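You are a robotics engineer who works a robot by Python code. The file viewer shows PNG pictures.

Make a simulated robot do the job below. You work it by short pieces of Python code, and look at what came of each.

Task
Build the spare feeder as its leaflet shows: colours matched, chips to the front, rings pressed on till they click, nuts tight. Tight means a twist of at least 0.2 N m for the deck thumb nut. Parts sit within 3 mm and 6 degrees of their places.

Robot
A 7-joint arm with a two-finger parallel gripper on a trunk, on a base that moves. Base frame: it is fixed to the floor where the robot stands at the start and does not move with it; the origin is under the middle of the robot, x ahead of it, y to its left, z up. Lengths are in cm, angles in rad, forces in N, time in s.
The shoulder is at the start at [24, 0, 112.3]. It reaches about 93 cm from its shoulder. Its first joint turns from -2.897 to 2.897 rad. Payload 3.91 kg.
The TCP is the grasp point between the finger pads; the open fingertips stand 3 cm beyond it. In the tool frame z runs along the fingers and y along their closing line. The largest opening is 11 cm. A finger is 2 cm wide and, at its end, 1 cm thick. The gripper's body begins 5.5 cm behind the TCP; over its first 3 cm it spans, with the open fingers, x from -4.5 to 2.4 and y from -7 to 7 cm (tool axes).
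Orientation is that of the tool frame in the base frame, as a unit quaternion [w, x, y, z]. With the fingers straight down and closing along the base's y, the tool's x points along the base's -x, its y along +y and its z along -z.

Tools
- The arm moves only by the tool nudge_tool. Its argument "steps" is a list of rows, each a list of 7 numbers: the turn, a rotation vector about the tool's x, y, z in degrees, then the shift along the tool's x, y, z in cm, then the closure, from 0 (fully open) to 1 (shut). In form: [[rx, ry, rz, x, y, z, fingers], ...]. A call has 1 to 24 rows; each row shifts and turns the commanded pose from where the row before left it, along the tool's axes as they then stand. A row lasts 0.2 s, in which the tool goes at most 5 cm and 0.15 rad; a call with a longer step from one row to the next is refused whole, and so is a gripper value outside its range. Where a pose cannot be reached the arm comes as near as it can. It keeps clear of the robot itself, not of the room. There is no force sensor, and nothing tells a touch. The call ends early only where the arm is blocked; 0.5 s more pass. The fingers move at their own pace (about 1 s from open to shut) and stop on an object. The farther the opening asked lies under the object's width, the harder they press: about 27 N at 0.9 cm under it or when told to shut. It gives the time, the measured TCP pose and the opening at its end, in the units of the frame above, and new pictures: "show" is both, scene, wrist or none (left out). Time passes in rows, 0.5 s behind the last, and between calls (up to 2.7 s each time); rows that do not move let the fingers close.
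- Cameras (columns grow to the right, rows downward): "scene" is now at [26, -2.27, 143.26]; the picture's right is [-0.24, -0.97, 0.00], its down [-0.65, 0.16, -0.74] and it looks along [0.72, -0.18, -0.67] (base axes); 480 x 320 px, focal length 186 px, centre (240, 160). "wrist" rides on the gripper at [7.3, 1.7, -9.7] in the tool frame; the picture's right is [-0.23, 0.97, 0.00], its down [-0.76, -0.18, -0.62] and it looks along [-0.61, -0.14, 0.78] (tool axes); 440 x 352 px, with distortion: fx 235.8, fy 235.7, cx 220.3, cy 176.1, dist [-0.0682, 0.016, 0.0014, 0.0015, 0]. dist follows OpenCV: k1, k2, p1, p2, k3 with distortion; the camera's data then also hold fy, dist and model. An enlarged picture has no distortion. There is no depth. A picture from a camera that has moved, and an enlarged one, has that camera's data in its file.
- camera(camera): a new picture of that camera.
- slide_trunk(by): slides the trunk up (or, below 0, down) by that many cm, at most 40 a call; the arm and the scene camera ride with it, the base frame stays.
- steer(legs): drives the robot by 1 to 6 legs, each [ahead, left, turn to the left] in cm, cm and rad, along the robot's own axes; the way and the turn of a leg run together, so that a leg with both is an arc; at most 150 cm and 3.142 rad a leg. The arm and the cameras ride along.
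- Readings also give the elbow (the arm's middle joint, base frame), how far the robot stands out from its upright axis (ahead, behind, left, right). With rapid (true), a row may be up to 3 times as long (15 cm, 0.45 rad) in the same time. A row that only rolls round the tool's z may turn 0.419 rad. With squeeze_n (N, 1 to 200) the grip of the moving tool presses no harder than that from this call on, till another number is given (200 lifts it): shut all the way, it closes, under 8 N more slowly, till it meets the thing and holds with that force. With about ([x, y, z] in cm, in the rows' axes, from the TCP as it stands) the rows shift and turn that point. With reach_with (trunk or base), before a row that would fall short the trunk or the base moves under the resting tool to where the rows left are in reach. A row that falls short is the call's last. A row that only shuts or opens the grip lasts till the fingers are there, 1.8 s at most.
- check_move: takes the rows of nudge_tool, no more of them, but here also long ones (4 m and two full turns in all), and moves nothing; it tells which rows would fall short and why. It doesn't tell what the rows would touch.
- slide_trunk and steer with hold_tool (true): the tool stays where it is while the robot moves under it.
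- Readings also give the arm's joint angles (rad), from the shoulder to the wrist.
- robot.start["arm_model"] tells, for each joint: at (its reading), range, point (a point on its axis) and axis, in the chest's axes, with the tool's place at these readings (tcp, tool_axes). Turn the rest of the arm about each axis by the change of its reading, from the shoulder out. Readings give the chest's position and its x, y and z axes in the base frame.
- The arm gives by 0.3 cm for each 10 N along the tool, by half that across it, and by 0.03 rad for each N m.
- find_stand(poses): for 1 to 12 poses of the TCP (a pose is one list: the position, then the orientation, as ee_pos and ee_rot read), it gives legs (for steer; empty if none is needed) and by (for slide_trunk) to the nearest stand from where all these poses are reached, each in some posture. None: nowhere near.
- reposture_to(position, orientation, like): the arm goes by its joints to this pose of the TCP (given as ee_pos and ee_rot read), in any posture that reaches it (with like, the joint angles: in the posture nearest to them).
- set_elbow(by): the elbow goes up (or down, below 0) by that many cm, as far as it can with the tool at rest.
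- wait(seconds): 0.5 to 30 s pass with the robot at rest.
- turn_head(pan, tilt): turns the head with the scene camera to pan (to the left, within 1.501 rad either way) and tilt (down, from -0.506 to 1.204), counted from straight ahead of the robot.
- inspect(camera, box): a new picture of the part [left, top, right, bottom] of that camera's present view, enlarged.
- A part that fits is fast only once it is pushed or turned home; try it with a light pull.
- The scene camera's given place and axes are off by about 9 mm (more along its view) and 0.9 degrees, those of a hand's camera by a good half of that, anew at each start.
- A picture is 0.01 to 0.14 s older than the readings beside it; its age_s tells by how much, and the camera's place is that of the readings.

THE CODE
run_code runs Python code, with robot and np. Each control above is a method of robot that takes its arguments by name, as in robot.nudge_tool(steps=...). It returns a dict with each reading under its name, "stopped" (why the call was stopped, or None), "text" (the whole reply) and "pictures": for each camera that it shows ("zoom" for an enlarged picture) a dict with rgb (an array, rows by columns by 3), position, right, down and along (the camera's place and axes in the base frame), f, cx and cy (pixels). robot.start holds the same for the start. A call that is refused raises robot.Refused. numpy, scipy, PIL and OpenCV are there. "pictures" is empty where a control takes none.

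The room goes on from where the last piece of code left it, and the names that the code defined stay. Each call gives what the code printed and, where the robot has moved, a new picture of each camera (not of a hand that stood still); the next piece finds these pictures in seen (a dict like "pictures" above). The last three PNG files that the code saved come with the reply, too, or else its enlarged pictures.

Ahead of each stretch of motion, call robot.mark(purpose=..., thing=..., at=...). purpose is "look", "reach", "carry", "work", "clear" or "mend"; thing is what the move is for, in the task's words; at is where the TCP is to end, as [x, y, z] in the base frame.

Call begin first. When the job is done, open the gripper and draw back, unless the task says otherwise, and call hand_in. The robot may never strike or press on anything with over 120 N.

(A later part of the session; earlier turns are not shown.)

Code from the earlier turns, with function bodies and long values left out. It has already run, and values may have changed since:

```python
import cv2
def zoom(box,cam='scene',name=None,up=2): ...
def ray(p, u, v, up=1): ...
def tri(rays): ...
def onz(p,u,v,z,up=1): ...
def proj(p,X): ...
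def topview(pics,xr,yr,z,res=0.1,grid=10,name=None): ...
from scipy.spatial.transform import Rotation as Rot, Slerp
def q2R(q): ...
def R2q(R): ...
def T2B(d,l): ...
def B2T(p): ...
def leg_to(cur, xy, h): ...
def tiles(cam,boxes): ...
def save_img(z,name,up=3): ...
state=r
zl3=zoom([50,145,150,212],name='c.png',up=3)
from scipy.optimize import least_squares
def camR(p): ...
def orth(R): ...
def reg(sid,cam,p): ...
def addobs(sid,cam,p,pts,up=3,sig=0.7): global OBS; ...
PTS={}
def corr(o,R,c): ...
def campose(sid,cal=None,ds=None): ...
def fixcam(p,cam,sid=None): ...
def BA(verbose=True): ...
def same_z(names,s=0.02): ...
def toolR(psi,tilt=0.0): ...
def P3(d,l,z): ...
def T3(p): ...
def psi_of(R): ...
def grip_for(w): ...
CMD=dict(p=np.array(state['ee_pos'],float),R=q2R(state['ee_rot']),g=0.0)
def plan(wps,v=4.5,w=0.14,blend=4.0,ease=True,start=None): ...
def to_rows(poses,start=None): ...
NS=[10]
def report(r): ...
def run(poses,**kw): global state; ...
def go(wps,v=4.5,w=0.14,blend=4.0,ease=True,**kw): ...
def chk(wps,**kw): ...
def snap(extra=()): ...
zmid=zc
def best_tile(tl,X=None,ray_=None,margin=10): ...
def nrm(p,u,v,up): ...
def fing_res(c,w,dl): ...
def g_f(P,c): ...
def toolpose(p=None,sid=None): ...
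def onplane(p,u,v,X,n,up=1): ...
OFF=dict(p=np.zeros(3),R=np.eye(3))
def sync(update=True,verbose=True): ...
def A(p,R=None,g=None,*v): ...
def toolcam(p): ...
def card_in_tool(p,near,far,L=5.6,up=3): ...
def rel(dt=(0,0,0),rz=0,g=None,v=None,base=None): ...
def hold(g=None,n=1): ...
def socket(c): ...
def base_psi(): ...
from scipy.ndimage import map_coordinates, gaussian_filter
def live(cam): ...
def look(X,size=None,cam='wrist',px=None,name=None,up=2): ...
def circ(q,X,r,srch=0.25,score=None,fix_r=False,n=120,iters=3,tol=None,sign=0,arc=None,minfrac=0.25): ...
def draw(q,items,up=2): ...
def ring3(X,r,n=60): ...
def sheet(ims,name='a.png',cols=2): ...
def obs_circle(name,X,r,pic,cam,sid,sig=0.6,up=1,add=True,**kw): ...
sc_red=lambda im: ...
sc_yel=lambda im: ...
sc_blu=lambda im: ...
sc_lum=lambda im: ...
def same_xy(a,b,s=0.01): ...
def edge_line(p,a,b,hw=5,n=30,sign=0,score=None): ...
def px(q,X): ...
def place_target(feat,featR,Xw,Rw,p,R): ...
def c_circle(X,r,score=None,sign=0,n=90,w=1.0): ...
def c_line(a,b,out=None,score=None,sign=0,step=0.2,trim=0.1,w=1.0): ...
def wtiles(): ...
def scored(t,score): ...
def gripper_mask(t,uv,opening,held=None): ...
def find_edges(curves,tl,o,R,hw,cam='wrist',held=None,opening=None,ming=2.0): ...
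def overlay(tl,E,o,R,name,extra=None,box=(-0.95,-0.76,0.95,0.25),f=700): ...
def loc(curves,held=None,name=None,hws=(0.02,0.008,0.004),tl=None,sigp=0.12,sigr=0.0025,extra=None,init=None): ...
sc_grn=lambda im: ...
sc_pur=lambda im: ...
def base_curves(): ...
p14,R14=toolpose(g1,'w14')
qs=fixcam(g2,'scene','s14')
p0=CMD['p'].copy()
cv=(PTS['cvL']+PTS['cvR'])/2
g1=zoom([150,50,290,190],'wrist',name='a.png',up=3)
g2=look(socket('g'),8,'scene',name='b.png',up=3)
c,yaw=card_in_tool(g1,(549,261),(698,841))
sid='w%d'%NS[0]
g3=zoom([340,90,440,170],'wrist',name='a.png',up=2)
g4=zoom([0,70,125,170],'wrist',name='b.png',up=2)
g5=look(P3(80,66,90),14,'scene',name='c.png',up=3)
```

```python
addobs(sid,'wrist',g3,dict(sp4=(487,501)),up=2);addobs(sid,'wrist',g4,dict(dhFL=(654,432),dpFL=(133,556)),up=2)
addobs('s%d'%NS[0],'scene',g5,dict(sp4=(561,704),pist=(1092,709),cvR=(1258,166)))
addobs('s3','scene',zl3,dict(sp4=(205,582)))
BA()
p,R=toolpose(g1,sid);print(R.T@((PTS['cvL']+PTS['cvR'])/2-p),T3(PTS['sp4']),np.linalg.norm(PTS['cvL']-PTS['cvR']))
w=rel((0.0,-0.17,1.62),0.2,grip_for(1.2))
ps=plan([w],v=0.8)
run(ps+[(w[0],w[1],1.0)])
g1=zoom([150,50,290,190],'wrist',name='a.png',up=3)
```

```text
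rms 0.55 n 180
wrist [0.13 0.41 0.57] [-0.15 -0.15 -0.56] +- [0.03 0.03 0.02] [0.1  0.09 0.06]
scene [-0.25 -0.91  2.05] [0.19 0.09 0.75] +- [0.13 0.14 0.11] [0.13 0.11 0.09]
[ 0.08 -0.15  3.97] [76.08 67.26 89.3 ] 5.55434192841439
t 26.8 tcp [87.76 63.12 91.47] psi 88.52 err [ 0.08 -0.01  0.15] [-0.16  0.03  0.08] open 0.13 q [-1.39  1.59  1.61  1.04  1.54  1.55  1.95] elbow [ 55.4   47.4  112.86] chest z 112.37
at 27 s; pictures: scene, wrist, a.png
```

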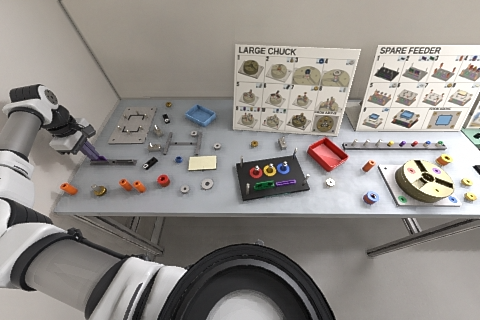

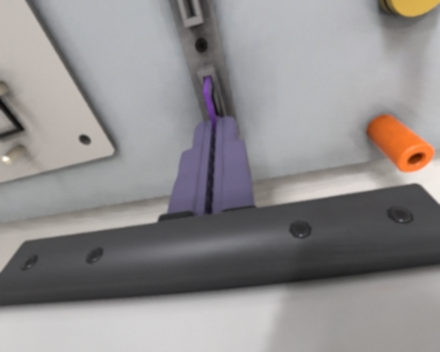

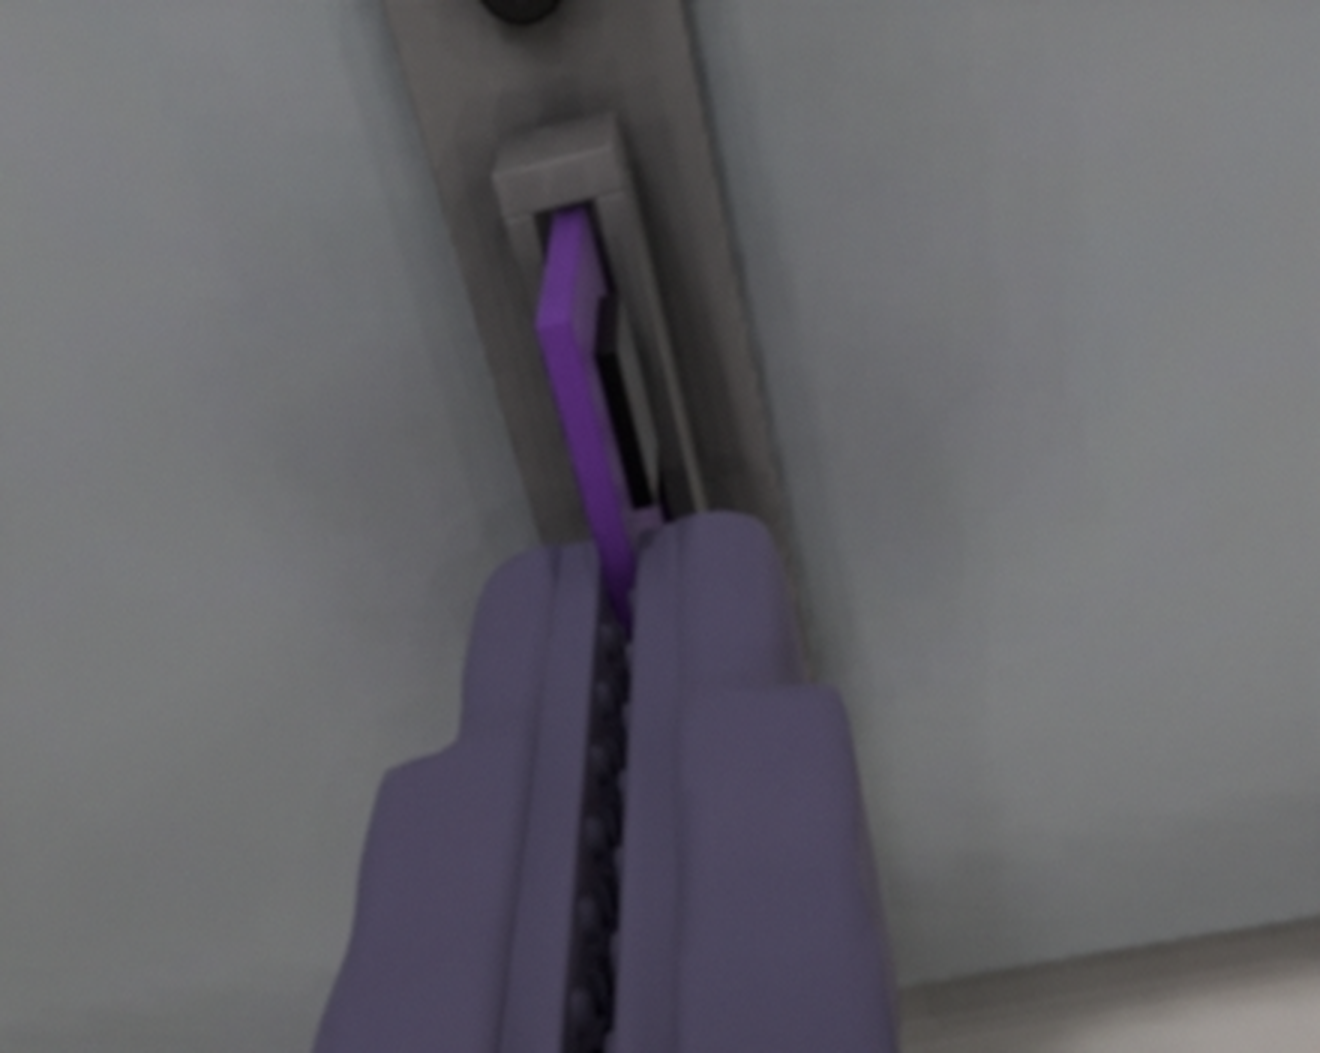

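```python
OFF['p']=P3(0.17,0,0.15);OFF['R']=np.eye(3)
tg=socket('v')
robot.mark(purpose='carry',thing='purple card',at=list(tg+[0,0,5.05]))
go([(CMD['p']+[0,0,2.5],None,None,1.5),(CMD['p']+[0,0,9.0],None,None,3.5),A(tg+[0,0,13.5],toolR(base_psi()+0.25)),A(tg+[0,0,6.55],None,None,2.2)],blend=4)
def sock_curves(c,sc):
    Q=[PTS[c+k] for k in('BL','BR','FR','FL')];m=np.mean(Q,0)
    return [c_line(Q[i],Q[(i+1)%4],out=(Q[i]+Q[(i+1)%4])/2-m,score=sc,sign=-1) for i in range(4)]
p,R=loc(base_curves(),name='b.png')
h1=zoom([180,55,254,114],'wrist',name='a.png',up=3)
print('socket',R.T@(tg-p),base_psi())
```

```text
t 31.6 tcp [76.95 -1.91 93.94] psi 99.25 err [ 0.07 -0.18 -0.04] [-0.43 -0.2  -0.14] open 0.13 q [-0.73  1.81  1.61  2.32  1.41  1.39 -0.16] elbow [ 73.63  33.66 120.65] chest z 112.3 
loc: tcp [76.89 -1.79 94.08] psi 99.09 z [-0.45  0.15] | -cmd [ 0.   -0.06  0.1 ] [ 0.15  0.45 -0.02] | n 156 inl 153 med 0.0003 dx [0.09 0.01 0.12] [-0.01  0.01  0.06]
socket [-0.01 -0.22  6.5 ] 98.86035920665097
at 32 s; pictures: scene, wrist, b.png, a.png
```

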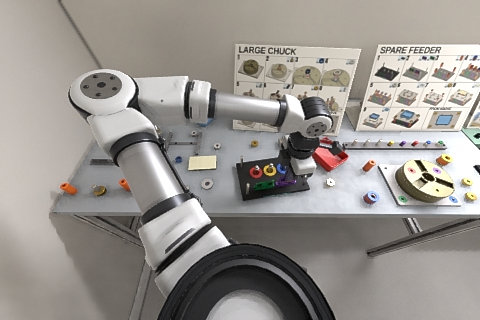

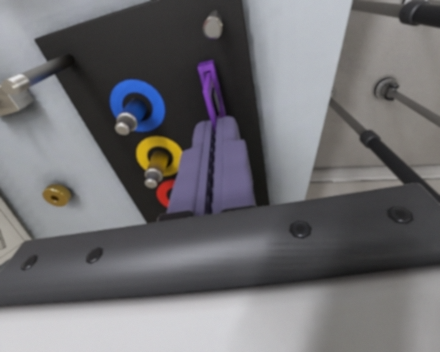

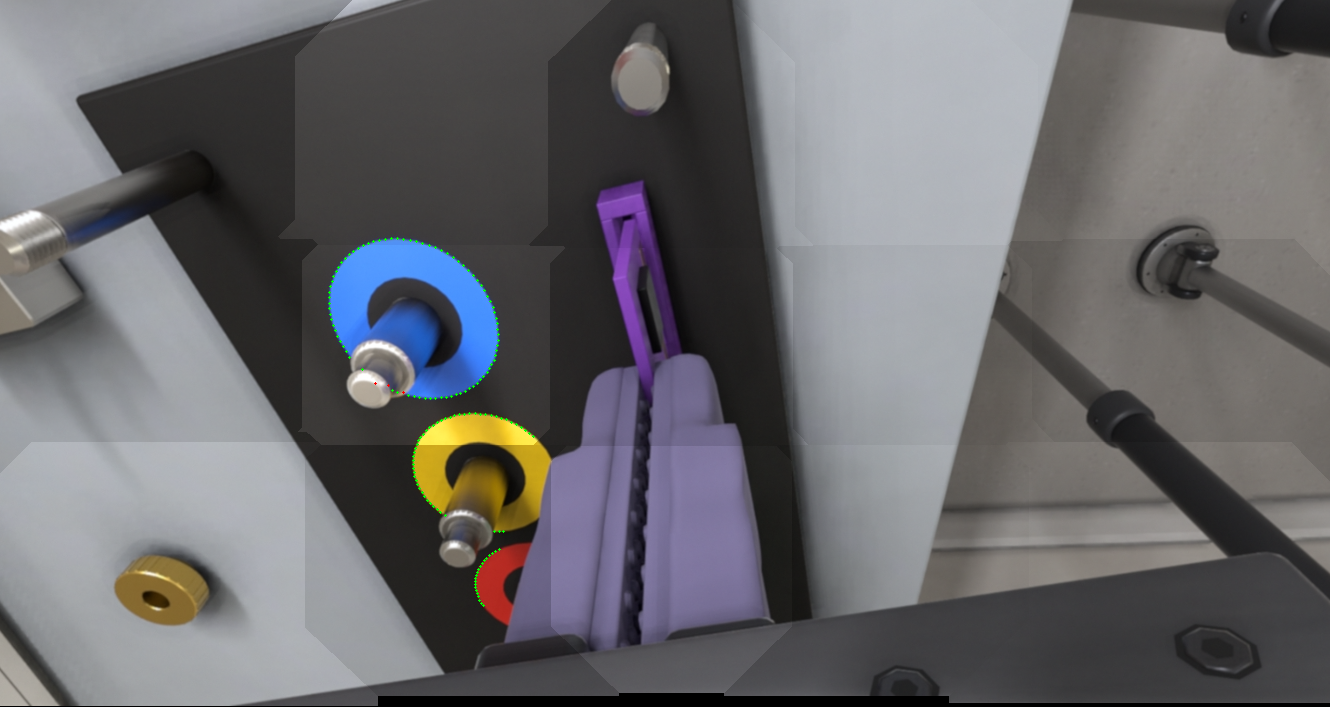

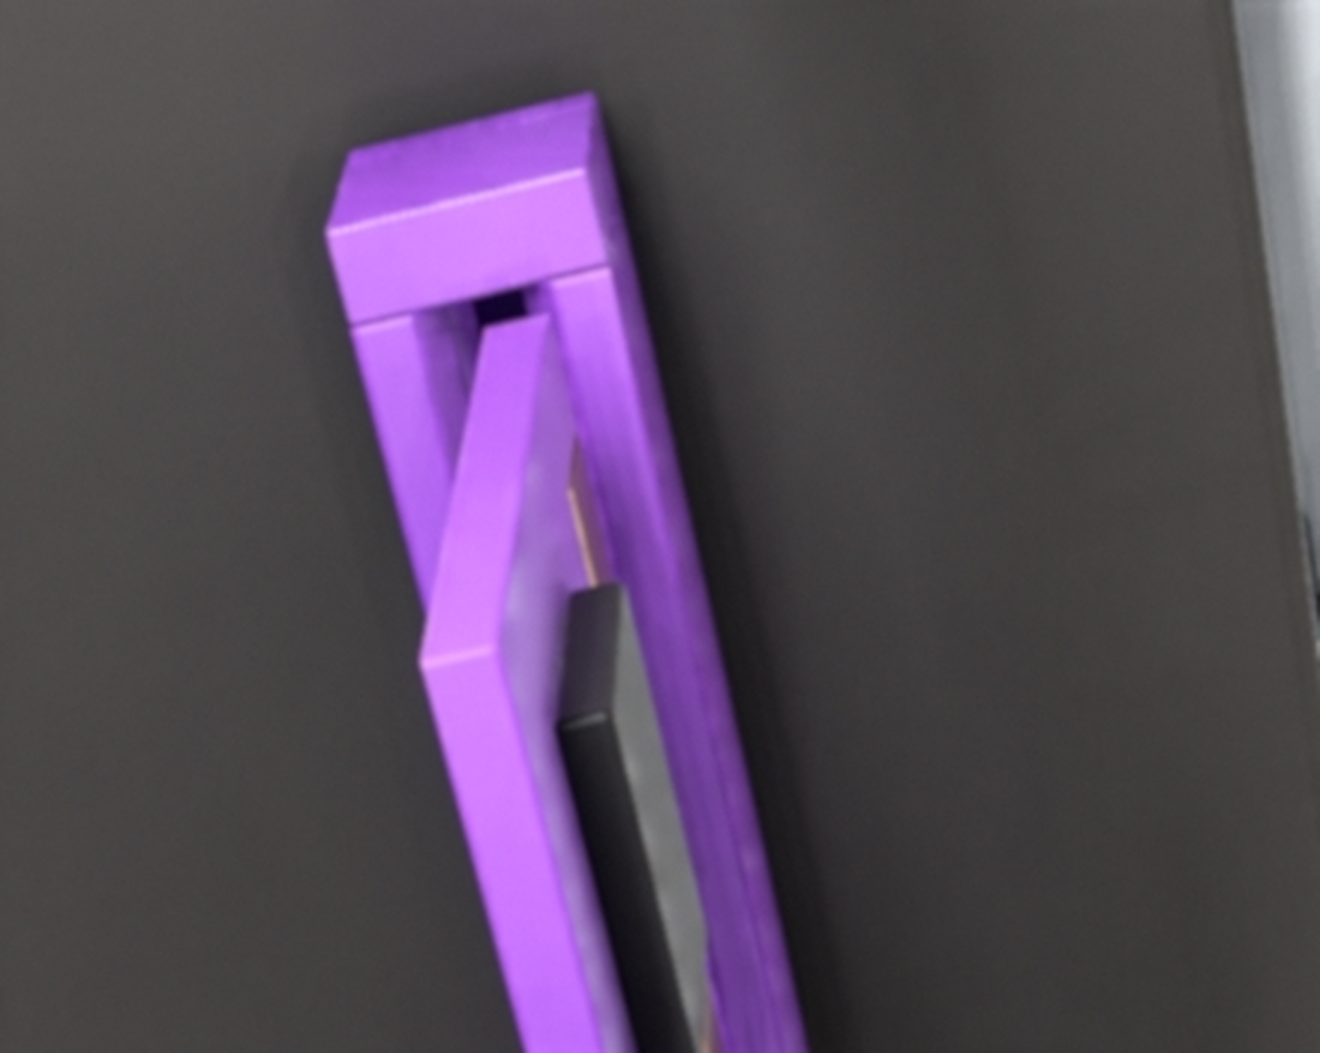

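```python
q=toolcam(h1);zr=(R.T@(tg-p))[2]
print('slot',onz(q,351,325,zr,3),onz(q,611,266,zr,3))
for z in(2.35,2.45,2.55):print('top',onz(q,459,657,z,3),'bot',onz(q,516,319,z+3.6,3))
sid='w%d'%NS[0]
addobs(sid,'wrist',h1,dict(vBR=(326,232),vFR=(585,170)))
ims=[]
for k,sc in(('Y',sc_yel),('B',sc_blu)):
    ims.append(obs_circle('a'+k,PTS['a'+k],2.11,look(PTS['a'+k],6),'wrist',sid,score=sc,sign=-1,srch=0.3,sig=0.5)[0])
k1=look(PTS['sFR'],2.5,name='a.png',up=2);k2=zoom([0,20,90,130],'wrist',name='b.png',up=2);k3=zoom([35,85,170,215],'wrist',name='c.png',up=2)
```

```text
slot [ 2.87 -0.68  6.5 ] [2.86 0.33 6.5 ]
top [2.89 0.   2.35] bot [ 2.89 -0.    5.95]
top [ 2.86 -0.01  2.45] bot [ 2.87 -0.02  6.05]
top [ 2.83 -0.03  2.55] bot [ 2.84 -0.03  6.15]
aY w23 [82.53  2.72 86.36] r 2.116 frac 0.71
aB w23 [83.29 -2.05 86.36] r 2.119 frac 0.88
at 32 s; pictures: a.png, b.png, c.png
```

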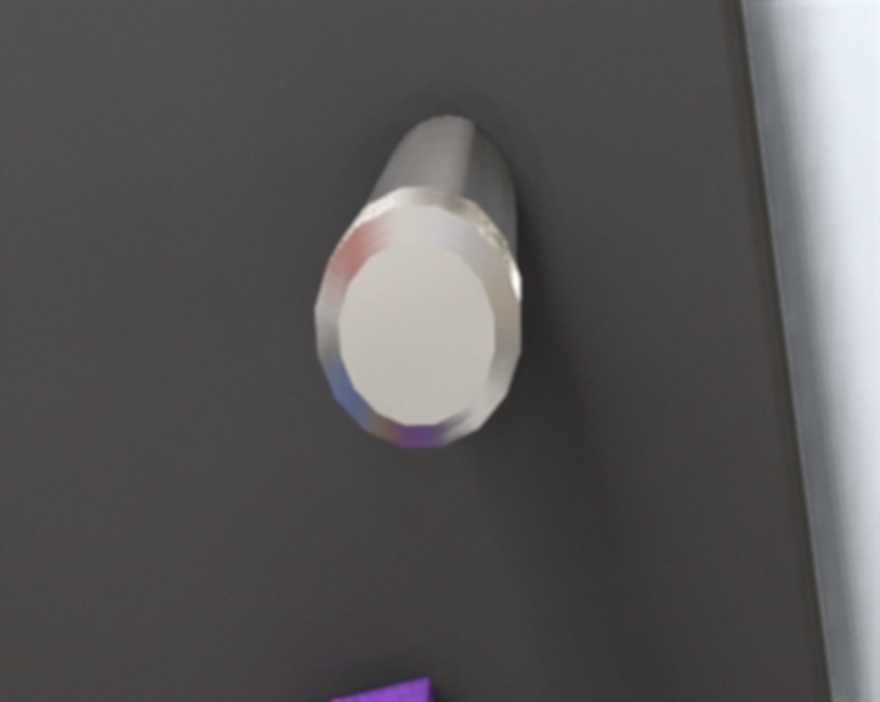

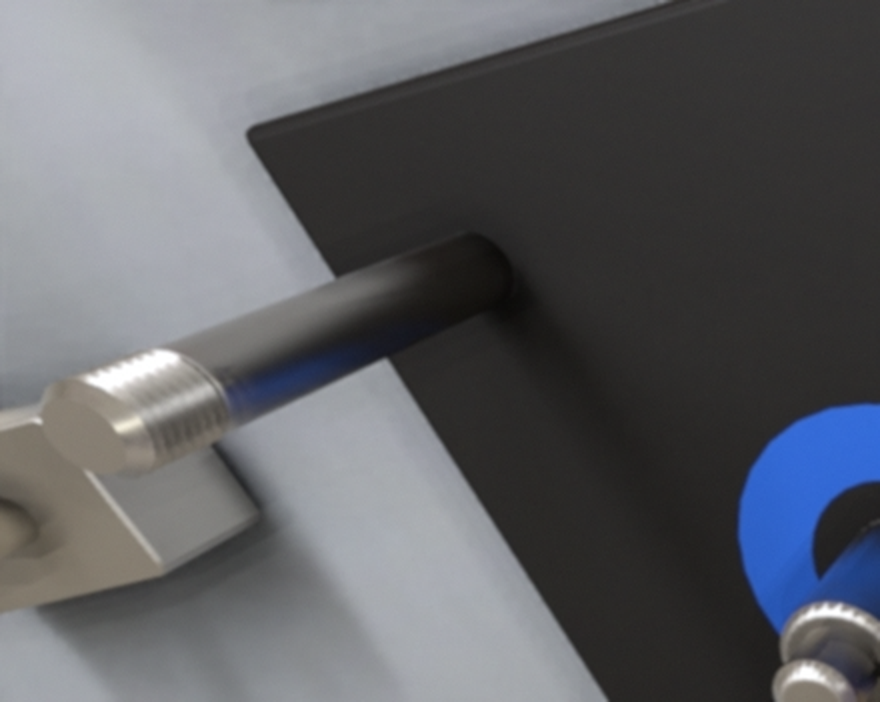

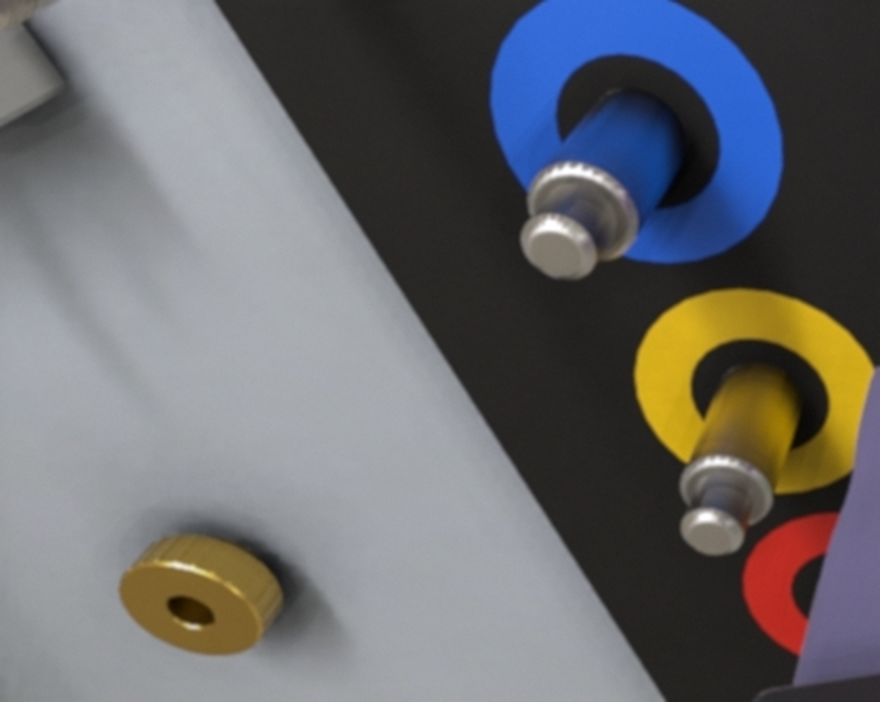

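```python
addobs(sid,'wrist',k1,dict(sFR=(417,333)),up=2);addobs(sid,'wrist',k2,dict(sBR=(83,436),pBR=(247,134)),up=2);addobs(sid,'wrist',k3,dict(tB=(558,252),tY=(711,536),nutB=(191,612)),up=2)
robot.mark(purpose='work',thing='purple card',at=list(tg+[0,0,5.05]))
p0=CMD['p']+CMD['R']@np.array([-0.06,-0.17,0])
run([(p0+[0,0,-z],CMD['R'],1) for z in(0.1,0.3,0.6,0.9)])
p,R=loc(base_curves());print('socket',R.T@(tg-p))
h1=zoom([180,55,254,114],'wrist',name='a.png',up=2)
```

```text
t 32.7 tcp [77.17 -1.67 93.23] psi 99.09 err [ 0.13 -0.02  0.15] [-0.43 -0.2   0.02] open 0.13 q [-0.73  1.8   1.63  2.32  1.43  1.38 -0.15] elbow [ 73.46  33.58 119.95] chest z 112.3 
loc: tcp [77.07 -1.64 93.2 ] psi 99.08 z [-0.41  0.17] | -cmd [0.03 0.01 0.12] [ 0.17  0.41 -0.03] | n 153 inl 147 med 0.0003 dx [ 0.02  0.01 -0.01] [-0.01 -0.06  0.05]
socket [0.11 0.   5.62]
at 33 s; pictures: scene, wrist, a.png
```

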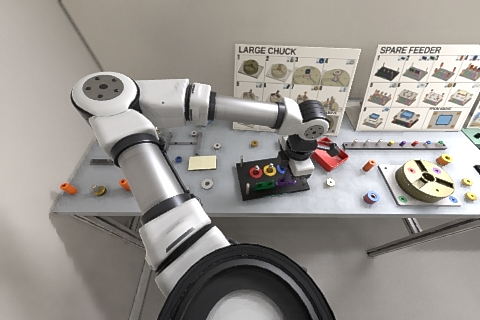

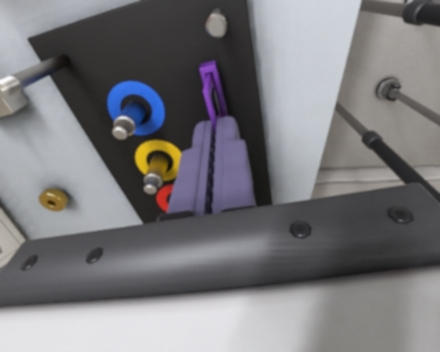

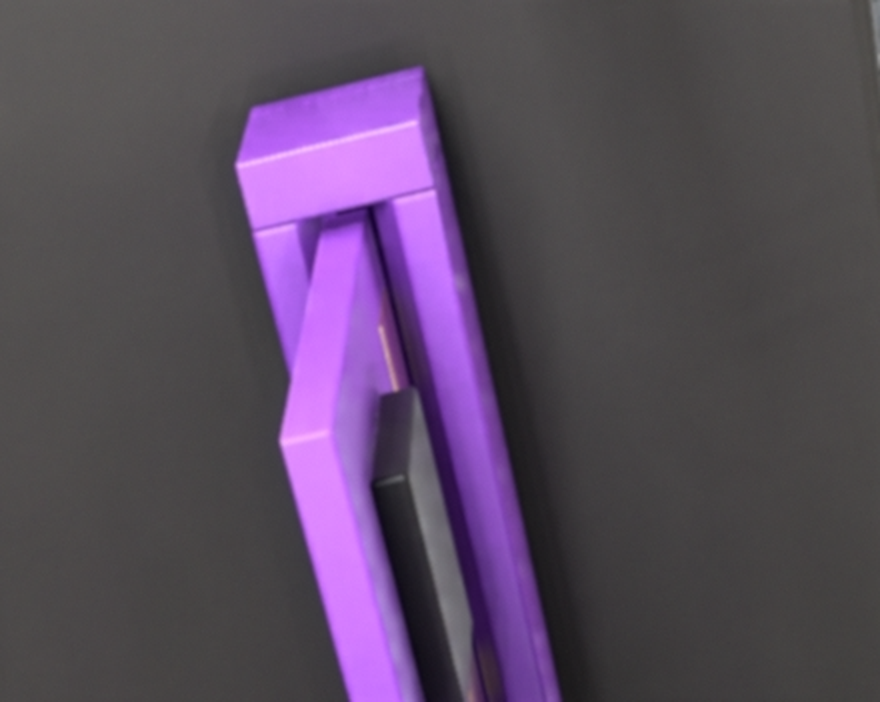

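```python
p0=CMD['p']+CMD['R']@np.array([0.03,0,0])
run([(p0+[0,0,-z],CMD['R'],1) for z in(0.3,0.6,0.85)])
p,R=loc(base_curves());print('socket',R.T@(tg-p))
BA()
for n_ in PTS:
    if n_[0] in 'asnr':print(n_,T3(PTS[n_]))
k1=look(P3(78,-33,87),14,'scene',name='a.png',up=3)
```

```text
t 33.5 tcp [77.13 -1.72 92.4 ] psi 99.09 err [ 0.08 -0.05  0.17] [-0.39  0.12  0.02] open 0.13 q [-0.73  1.79  1.65  2.32  1.45  1.36 -0.16] elbow [ 73.63  33.81 119.94] chest z 112.31 
loc: tcp [77.07 -1.61 92.57] psi 99.03 z [-0.28 -0.04] | -cmd [0.02 0.06 0.34] [-0.04  0.28 -0.08] | n 152 inl 149 med 0.0003 dx [0.09 0.02 0.01] [-0.02 -0.02  0.06]
socket [0.12 0.01 4.99]
rms 0.57 n 189
wrist [0.13 0.4  0.56] [-0.22 -0.17 -0.58] +- [0.02 0.02 0.02] [0.09 0.08 0.06]
scene [-0.26 -0.93  1.99] [0.21 0.13 0.7 ] +- [0.12 0.13 0.09] [0.12 0.1  0.08]
  out ('w14', 'pFL') [2.22 1.24]
ring1 [76.06 30.79 86.23]
sBL [84.12 12.25 92.47]
sBR [87.   -5.9  92.48]
sFL [73.89 10.64 92.48]
sFR [76.77 -7.5  92.48]
ring2 [94.06 21.34 86.23]
sp1 [76.5  45.04 89.29]
sp2 [77.23 49.62 89.29]
aB [83.18 -2.03 86.42]
aR [81.7   7.43 86.42]
aY [82.44  2.7  86.42]
sp4 [76.08 67.26 89.29]
at 34 s; pictures: scene, wrist, a.png
```

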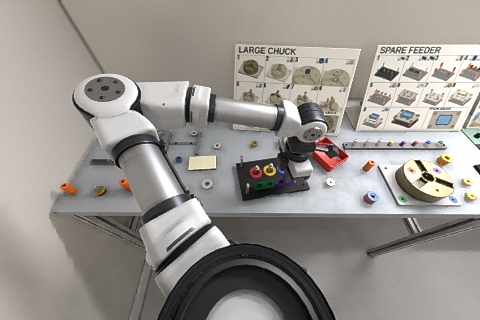

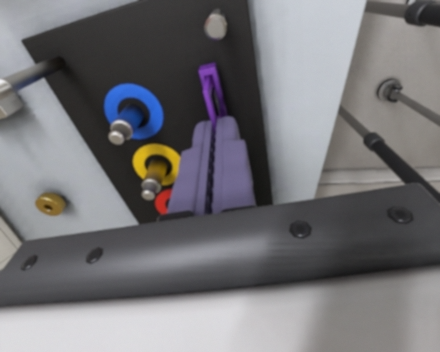

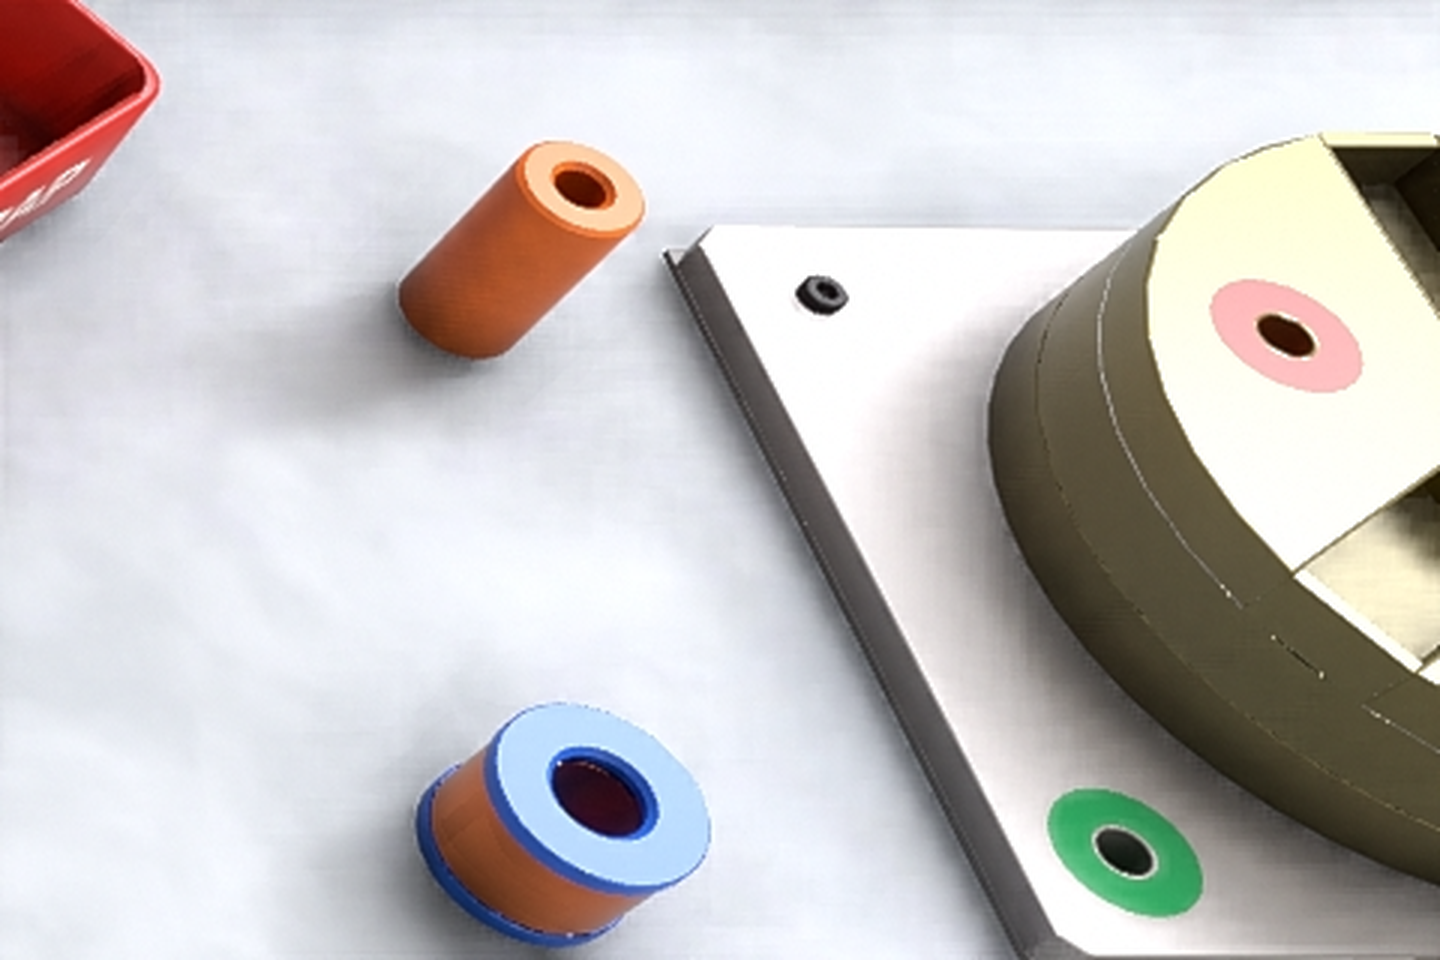

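```python
ks3=k1;sid_s3='s%d'%NS[0];reg(sid_s3,'scene',k1)
qs=fixcam(k1,'scene',sid_s3);print('sp3',T3(onz(qs,583,186,89.5,3)),'coilB',T3(onz(qs,602,793,87.7,3)))
run([(CMD['p']+[0,0,0.15],CMD['R'],1),(CMD['p']+[0,0,0.15],CMD['R'],grip_for(1.8))])
OFF['p']=P3(0.15,0,0.1);OFF['R']=np.eye(3)
X=PTS['sp1'].copy();X[2]=89.4
robot.mark(purpose='reach',thing='spacer',at=list(X+[0,0,0.6]))
go([(CMD['p']+[0,0,7],None,None,3),A(X+[0,0,9],toolR(93),grip_for(4.6)),A(X+[0,0,0.6],None,None,2.5)],blend=5)
sync()
g1=zoom([150,70,290,200],'wrist',name='a.png',up=3)
g2=look(socket('v'),10,'scene',name='b.png',up=2)
```

```text
sp3 [ 83.08 -31.05  89.5 ] coilB [ 71.86 -27.58  87.7 ]
t 34.4 tcp [77.1  -1.61 92.41] psi 99.09 err [0.06 0.07 0.03] [-0.39  0.12  0.02] open 1.81 q [-0.74  1.79  1.65  2.33  1.45  1.36 -0.15] elbow [ 73.64  33.89 120.05] chest z 112.29 
t 38.2 tcp [76.7  44.89 89.98] psi 93.29 err [ 0.35 -0.15  0.08] [-0.35 -0.11 -0.29] open 4.65 q [-1.79  1.57  1.61  1.99  1.59  1.54  1.31] elbow [ 40.53  48.68 111.99] chest z 111.96 
cam-tcp [76.61 45.   89.98] psi 93.18 zaxis(deg) [-0.31  0.2 ] | minus cmd [ 0.26 -0.05  0.08] [0.2  0.31 0.18]
at 38 s; pictures: scene, wrist, a.png, b.png
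```

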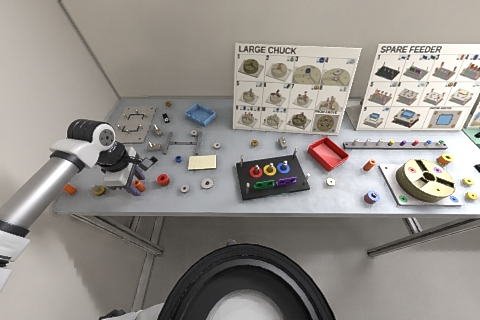

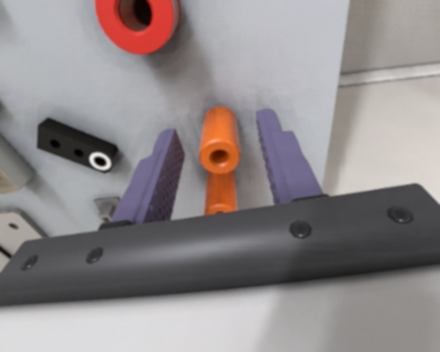

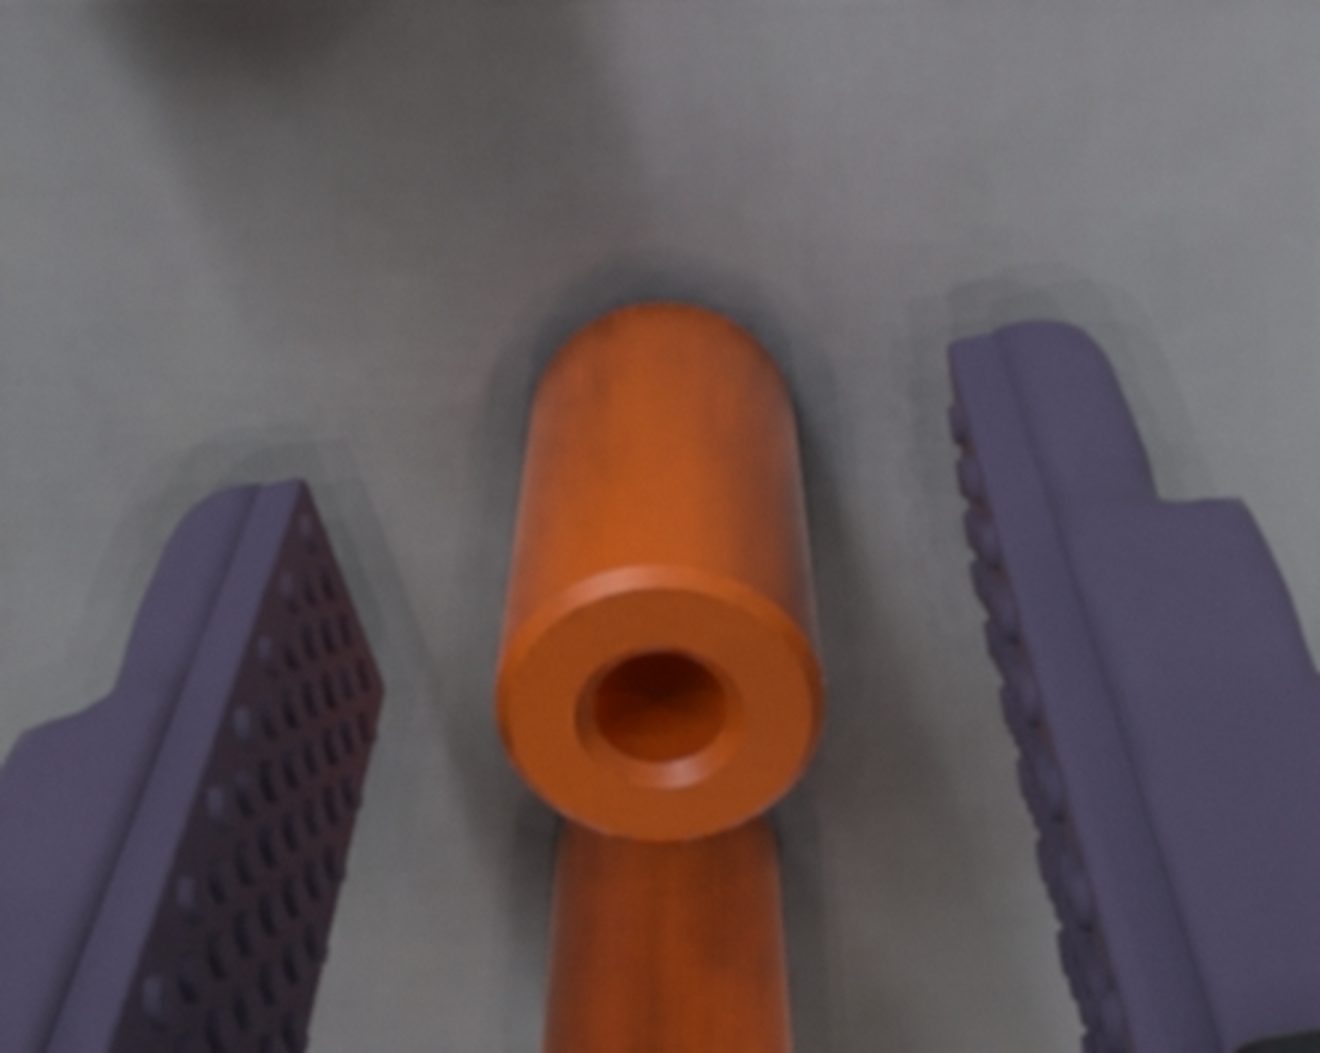

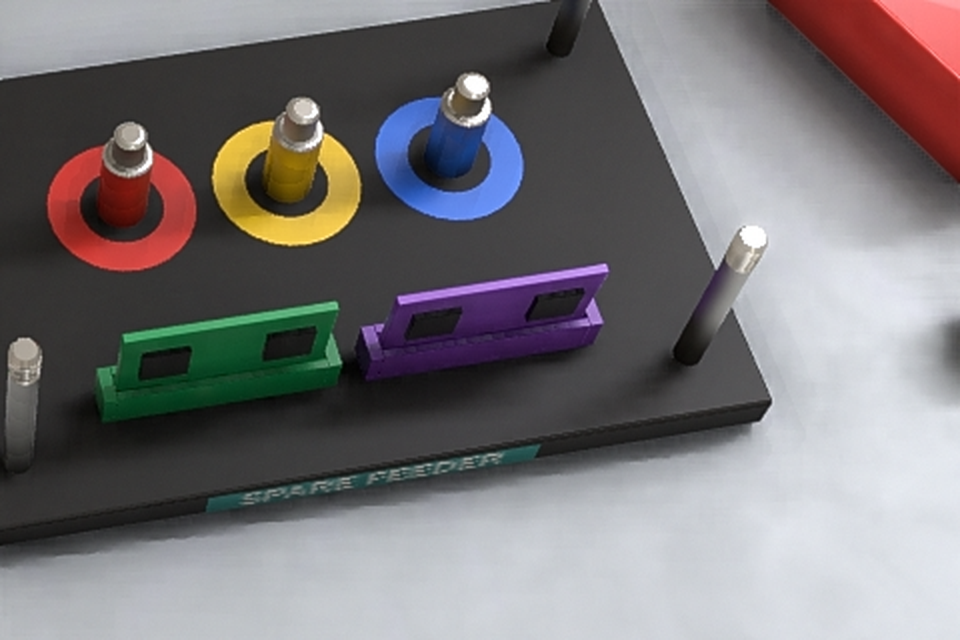

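```python
def solid_pts(prof,X,tilt=(0,0),s=1,n=72):
    th=np.linspace(0,2*np.pi,n,endpoint=False)
    Q=np.concatenate([np.stack([r*np.cos(th),r*np.sin(th),np.full(n,s*z)],1) for r,z in prof])
    return Q@Rot.from_rotvec([tilt[0],tilt[1],0]).as_matrix().T+X
def fit_solid(q,model,x0,sig,score=None,sign=0,hws=(14,6,3),mask=None,n=120,show=None,ming=1.5):
    """model(x)->3D points whose projected hull is the outline. returns x"""
    x0=np.array(x0,float);x=x0.copy();sig=np.array(sig,float);im=scored(q,score);H,W=im.shape[:2]
    for hw in hws:
        uv=proj(q,model(x))[0];hull=cv2.convexHull(uv.astype(np.float32))[:,0].astype(float);hull=np.r_[hull,hull[:1]]
        sl=np.r_[0,np.cumsum(np.linalg.norm(np.diff(hull,axis=0),axis=1))];at=lambda s:np.stack([np.interp(s%sl[-1],sl,hull[:,k]) for k in(0,1)],1)
        ss=np.linspace(0,sl[-1],n,endpoint=False);P=at(ss);T=at(ss+2)-at(ss-2);N=np.stack([T[:,1],-T[:,0]],1);N/=np.linalg.norm(N,axis=1,keepdims=True);N*=np.sign(((P-uv.mean(0))*N).sum(1))[:,None]
        ok=(P[:,0]>hw+1)&(P[:,0]<W-hw-2)&(P[:,1]>hw+1)&(P[:,1]<H-hw-2)
        if mask is not None:ok&=~mask(P,N)
        P=P[ok];N=N[ok];s=np.linspace(-hw,hw,int(hw*10)+1);Q=P[:,None]+N[:,None]*s[None,:,None]
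        pr=np.stack([map_coordinates(im[...,j],[Q[...,1],Q[...,0]],order=1,mode='nearest') for j in range(im.shape[2])],-1)
        g=np.gradient(gaussian_filter(pr,(0,2.5,0),mode='nearest'),s,axis=1);g=np.linalg.norm(g,axis=2) if not sign else sign*g.sum(2)
        j=g.argmax(1);ok=(j>1)&(j<len(s)-2)&(g.max(1)>ming);E=(P+N*s[j][:,None])[ok];N=N[ok]
        def res(x):return (N@proj(q,model(x))[0].T).max(1)-(E*N).sum(1)
        c=max(hw/5,0.6)
        def f(x):
            e=res(x);return np.r_[np.sign(e)*c*np.sqrt(np.log1p((e/c)**2))/1.5,(x-x0)/sig]
        x=least_squares(f,x,x_scale=sig).x
    e=np.abs(res(x))
    fit_solid.img=draw(q,[(E[e<1],(0,255,0)),(E[e>=1],(255,0,0))]+([(proj(q,show(x))[0],(255,0,255))] if show else []),2)
    fit_solid.q=(int((e<1).sum()),len(e))
    return x
sc_org=lambda im:100*(im[...,0]-im[...,2])/(im.sum(2)/3+20)
sc_org2=lambda im:im[...,0]-im[...,2]
def spacer_prof(r,h):return [(r-0.1,0),(r,0.1),(r,h-0.1),(r-0.1,h)]
q=toolcam(g1)
x=fit_solid(q,lambda x:solid_pts(spacer_prof(x[3],x[4]),x[:3]),[0,0,0.68,1.15,4.4],[1,1,0.001,0.3,1],sc_org2,-1)
print(x,fit_solid.q);im1=fit_solid.img
for r0,z in((0.58,0),(1.05,0)):
    c,rr,e,fr=circ(q,[x[0],x[1],x[2]+z],r0,srch=0.06);print(c,rr,fr)
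p,R=toolpose(g1);sid='w%d'%NS[0]
g3=zoom([80,0,200,70],'wrist');g4=zoom([25,110,130,185],'wrist')
sheet([im1,draw(g3,[]),draw(g4,[])])
```

```text
[-0.14  0.07  0.68  1.09  4.4 ] (112, 120)
[-0.18  0.06  0.68] 0.554063569102281 0.5833333333333334
[-0.09  0.1   0.68] 1.091995035476889 0.8583333333333333
at 38 s; pictures: a.png
```

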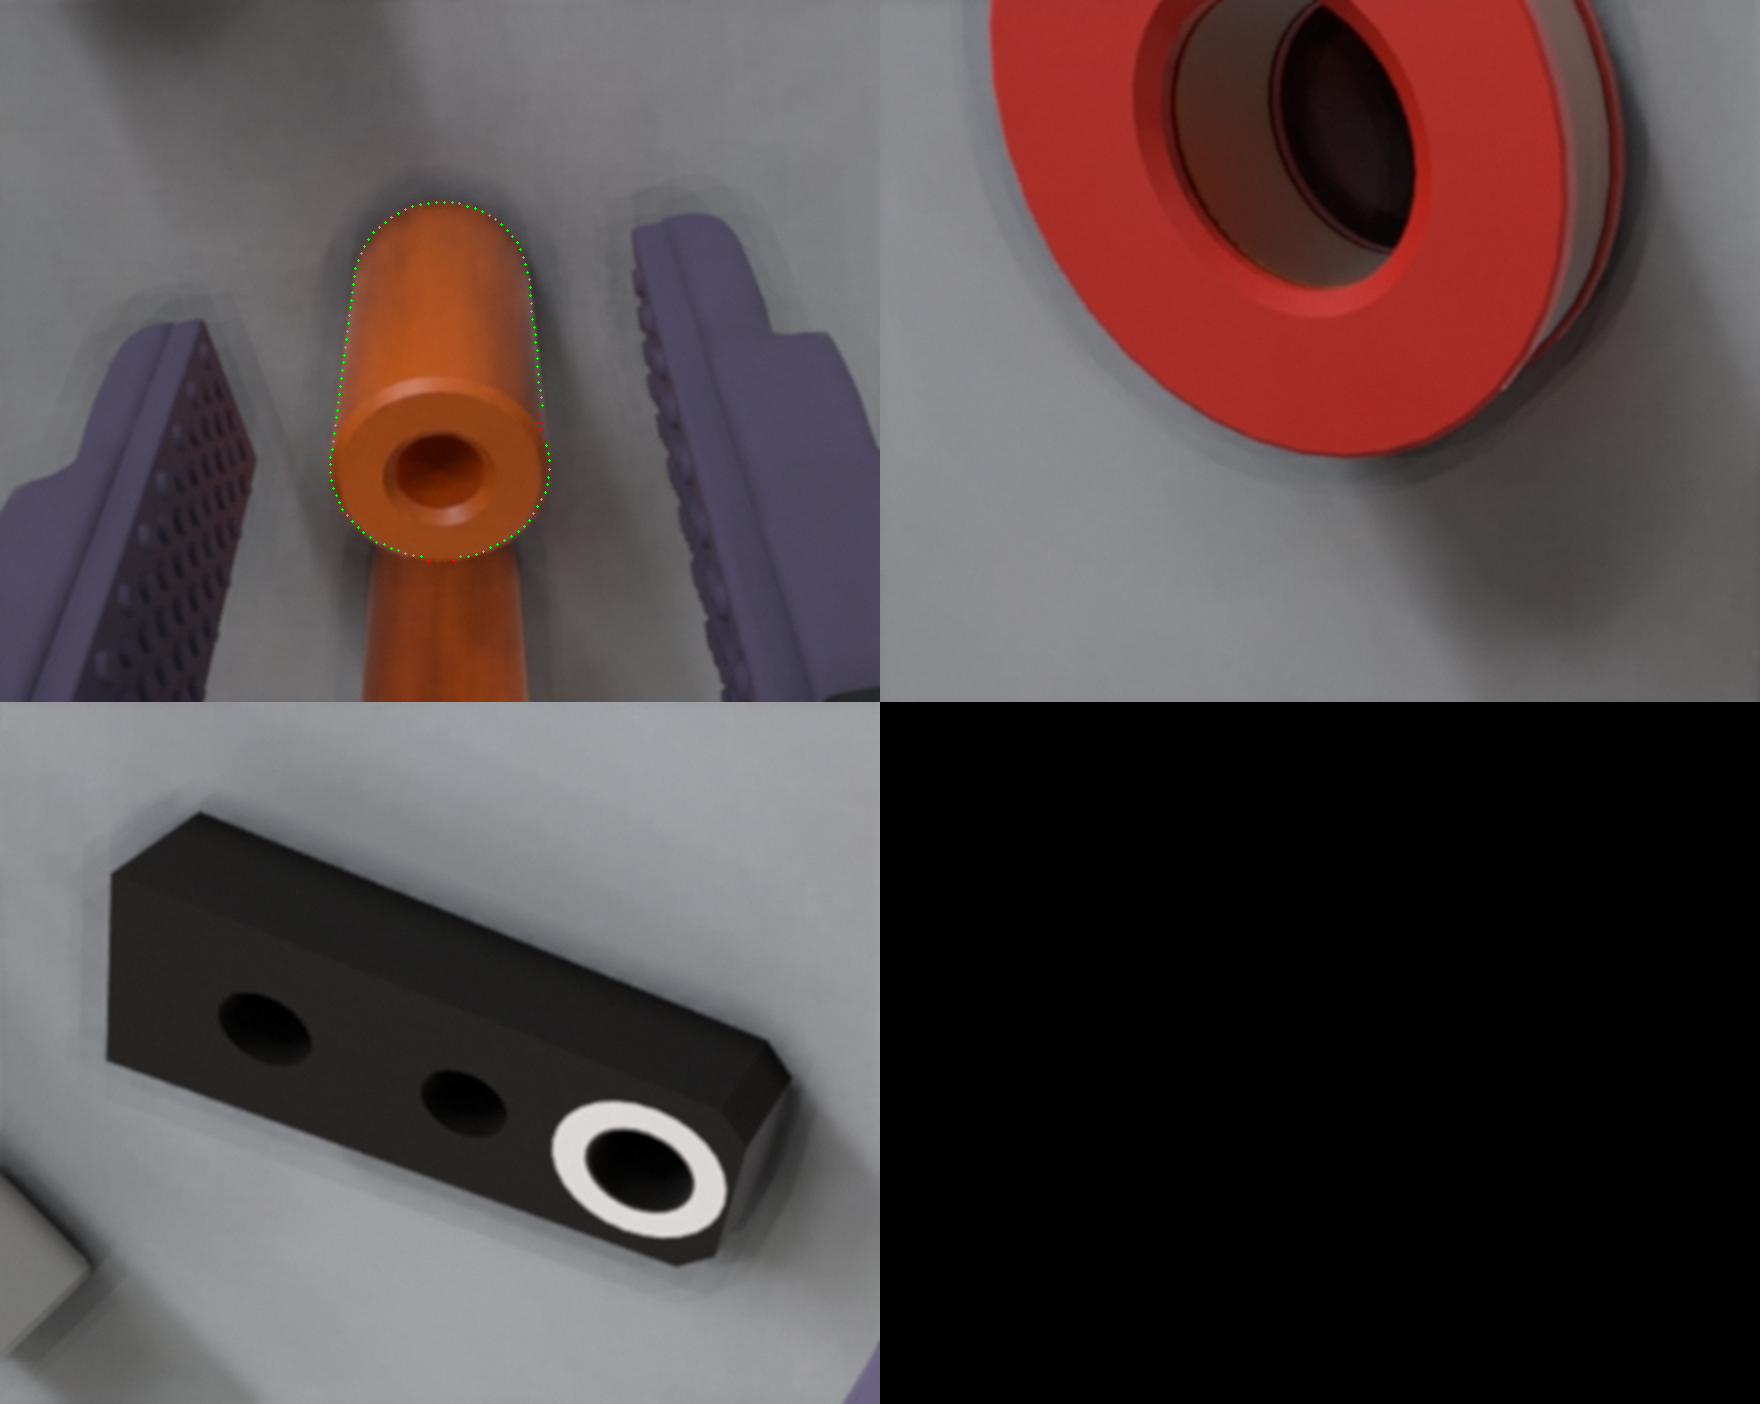

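```python
addobs(sid,'wrist',g1,dict(sp1=tuple(px(q,[-0.17,0.06,0.68]))),up=1);addobs(sid,'wrist',g4,dict(hole1=(640,1170-702)),up=2);addobs('s11','scene',zmid,dict(hole1=(1022,786)));PTS.pop('hole1',None)
snap()
def close_at(dt,rz=0,pre=None,**kw):
    w=rel(dt,rz,CMD['g'] if pre is None else grip_for(pre));ps=plan([w],v=1.0)
    return run(ps+[(w[0],w[1],1.0)],**kw)
close_at((-0.15,0.06,0),pre=3.2)
assert 1.8<state['opening']<2.3
OFF['p']=P3(0.12,0,0.1);OFF['R']=np.eye(3)
S=PTS['sFL']
robot.mark(purpose='carry',thing='spacer',at=list(S+[0,0,-1]))
go([(CMD['p']+[0,0,11],None,None,3.5),A(S+[0,0,9.5],toolR(98.8)),A(S+[0,0,5.8],None,None,2)],blend=5)
p,R=loc(base_curves(),name='b.png')
def held_spacer(x0=(0,0,0.72,0,0)):
    g=zoom([170,75,270,190],'wrist');q=toolcam(g)
    def mask(P,N):return gripper_mask(g,P+N*4,state['opening'])&(np.abs(N[:,0])>0.75)&(P[:,1]>120)
    x=fit_solid(q,lambda x:solid_pts(spacer_prof(1.095,4.42),x[:3],x[3:]),x0,[0.5,0.1,0.15,0.01,0.02],sc_org2,-1,mask=mask)
    b=x[:3]+Rot.from_rotvec([x[3],x[4],0]).apply([0,0,4.42]);print('spacer top',x[:3],'bottom',b,'tilt',np.degrees(x[3:]),fit_solid.q);save_img(fit_solid.img,'a.png',1)
    return b,Rot.from_rotvec([x[3],x[4],0]).as_matrix()
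b,Rb=held_spacer();print('stud in tool',R.T@(S-p))
```

```text
t 39.1 tcp [76.55 45.14 90.11] psi 92.88 err [ 0.27 -0.05  0.21] [-0.12 -0.23  0.12] open 2.02 q [-1.8   1.57  1.61  1.99  1.59  1.54  1.32] elbow [ 40.73  48.52 111.72] chest z 111.96 
t 42.2 tcp [73.9  10.43 98.19] psi 98.84 err [ 0.13 -0.2   0.01] [ 0.    0.   -0.04] open 2.02 q [-1.22  1.88  1.42  2.49  1.26  1.41  0.15] elbow [ 60.29  43.74 123.36] chest z 111.91 
loc: tcp [73.92 10.5  98.39] psi 98.85 z [-0.1  -0.01] | -cmd [ 0.15 -0.13  0.22] [-0.01  0.1   0.05] | n 124 inl 107 med 0.0006 dx [ 0.04 -0.05 -0.07] [ 0.05  0.   -0.02]
spacer top [ 0.04 -0.01  0.78] bottom [ 0.06 -0.03  5.2 ] tilt [0.29 0.18] (59, 60)
stud in tool [-0.13 -0.    5.92]
at 42 s; pictures: scene, wrist, b.png, a.png
```

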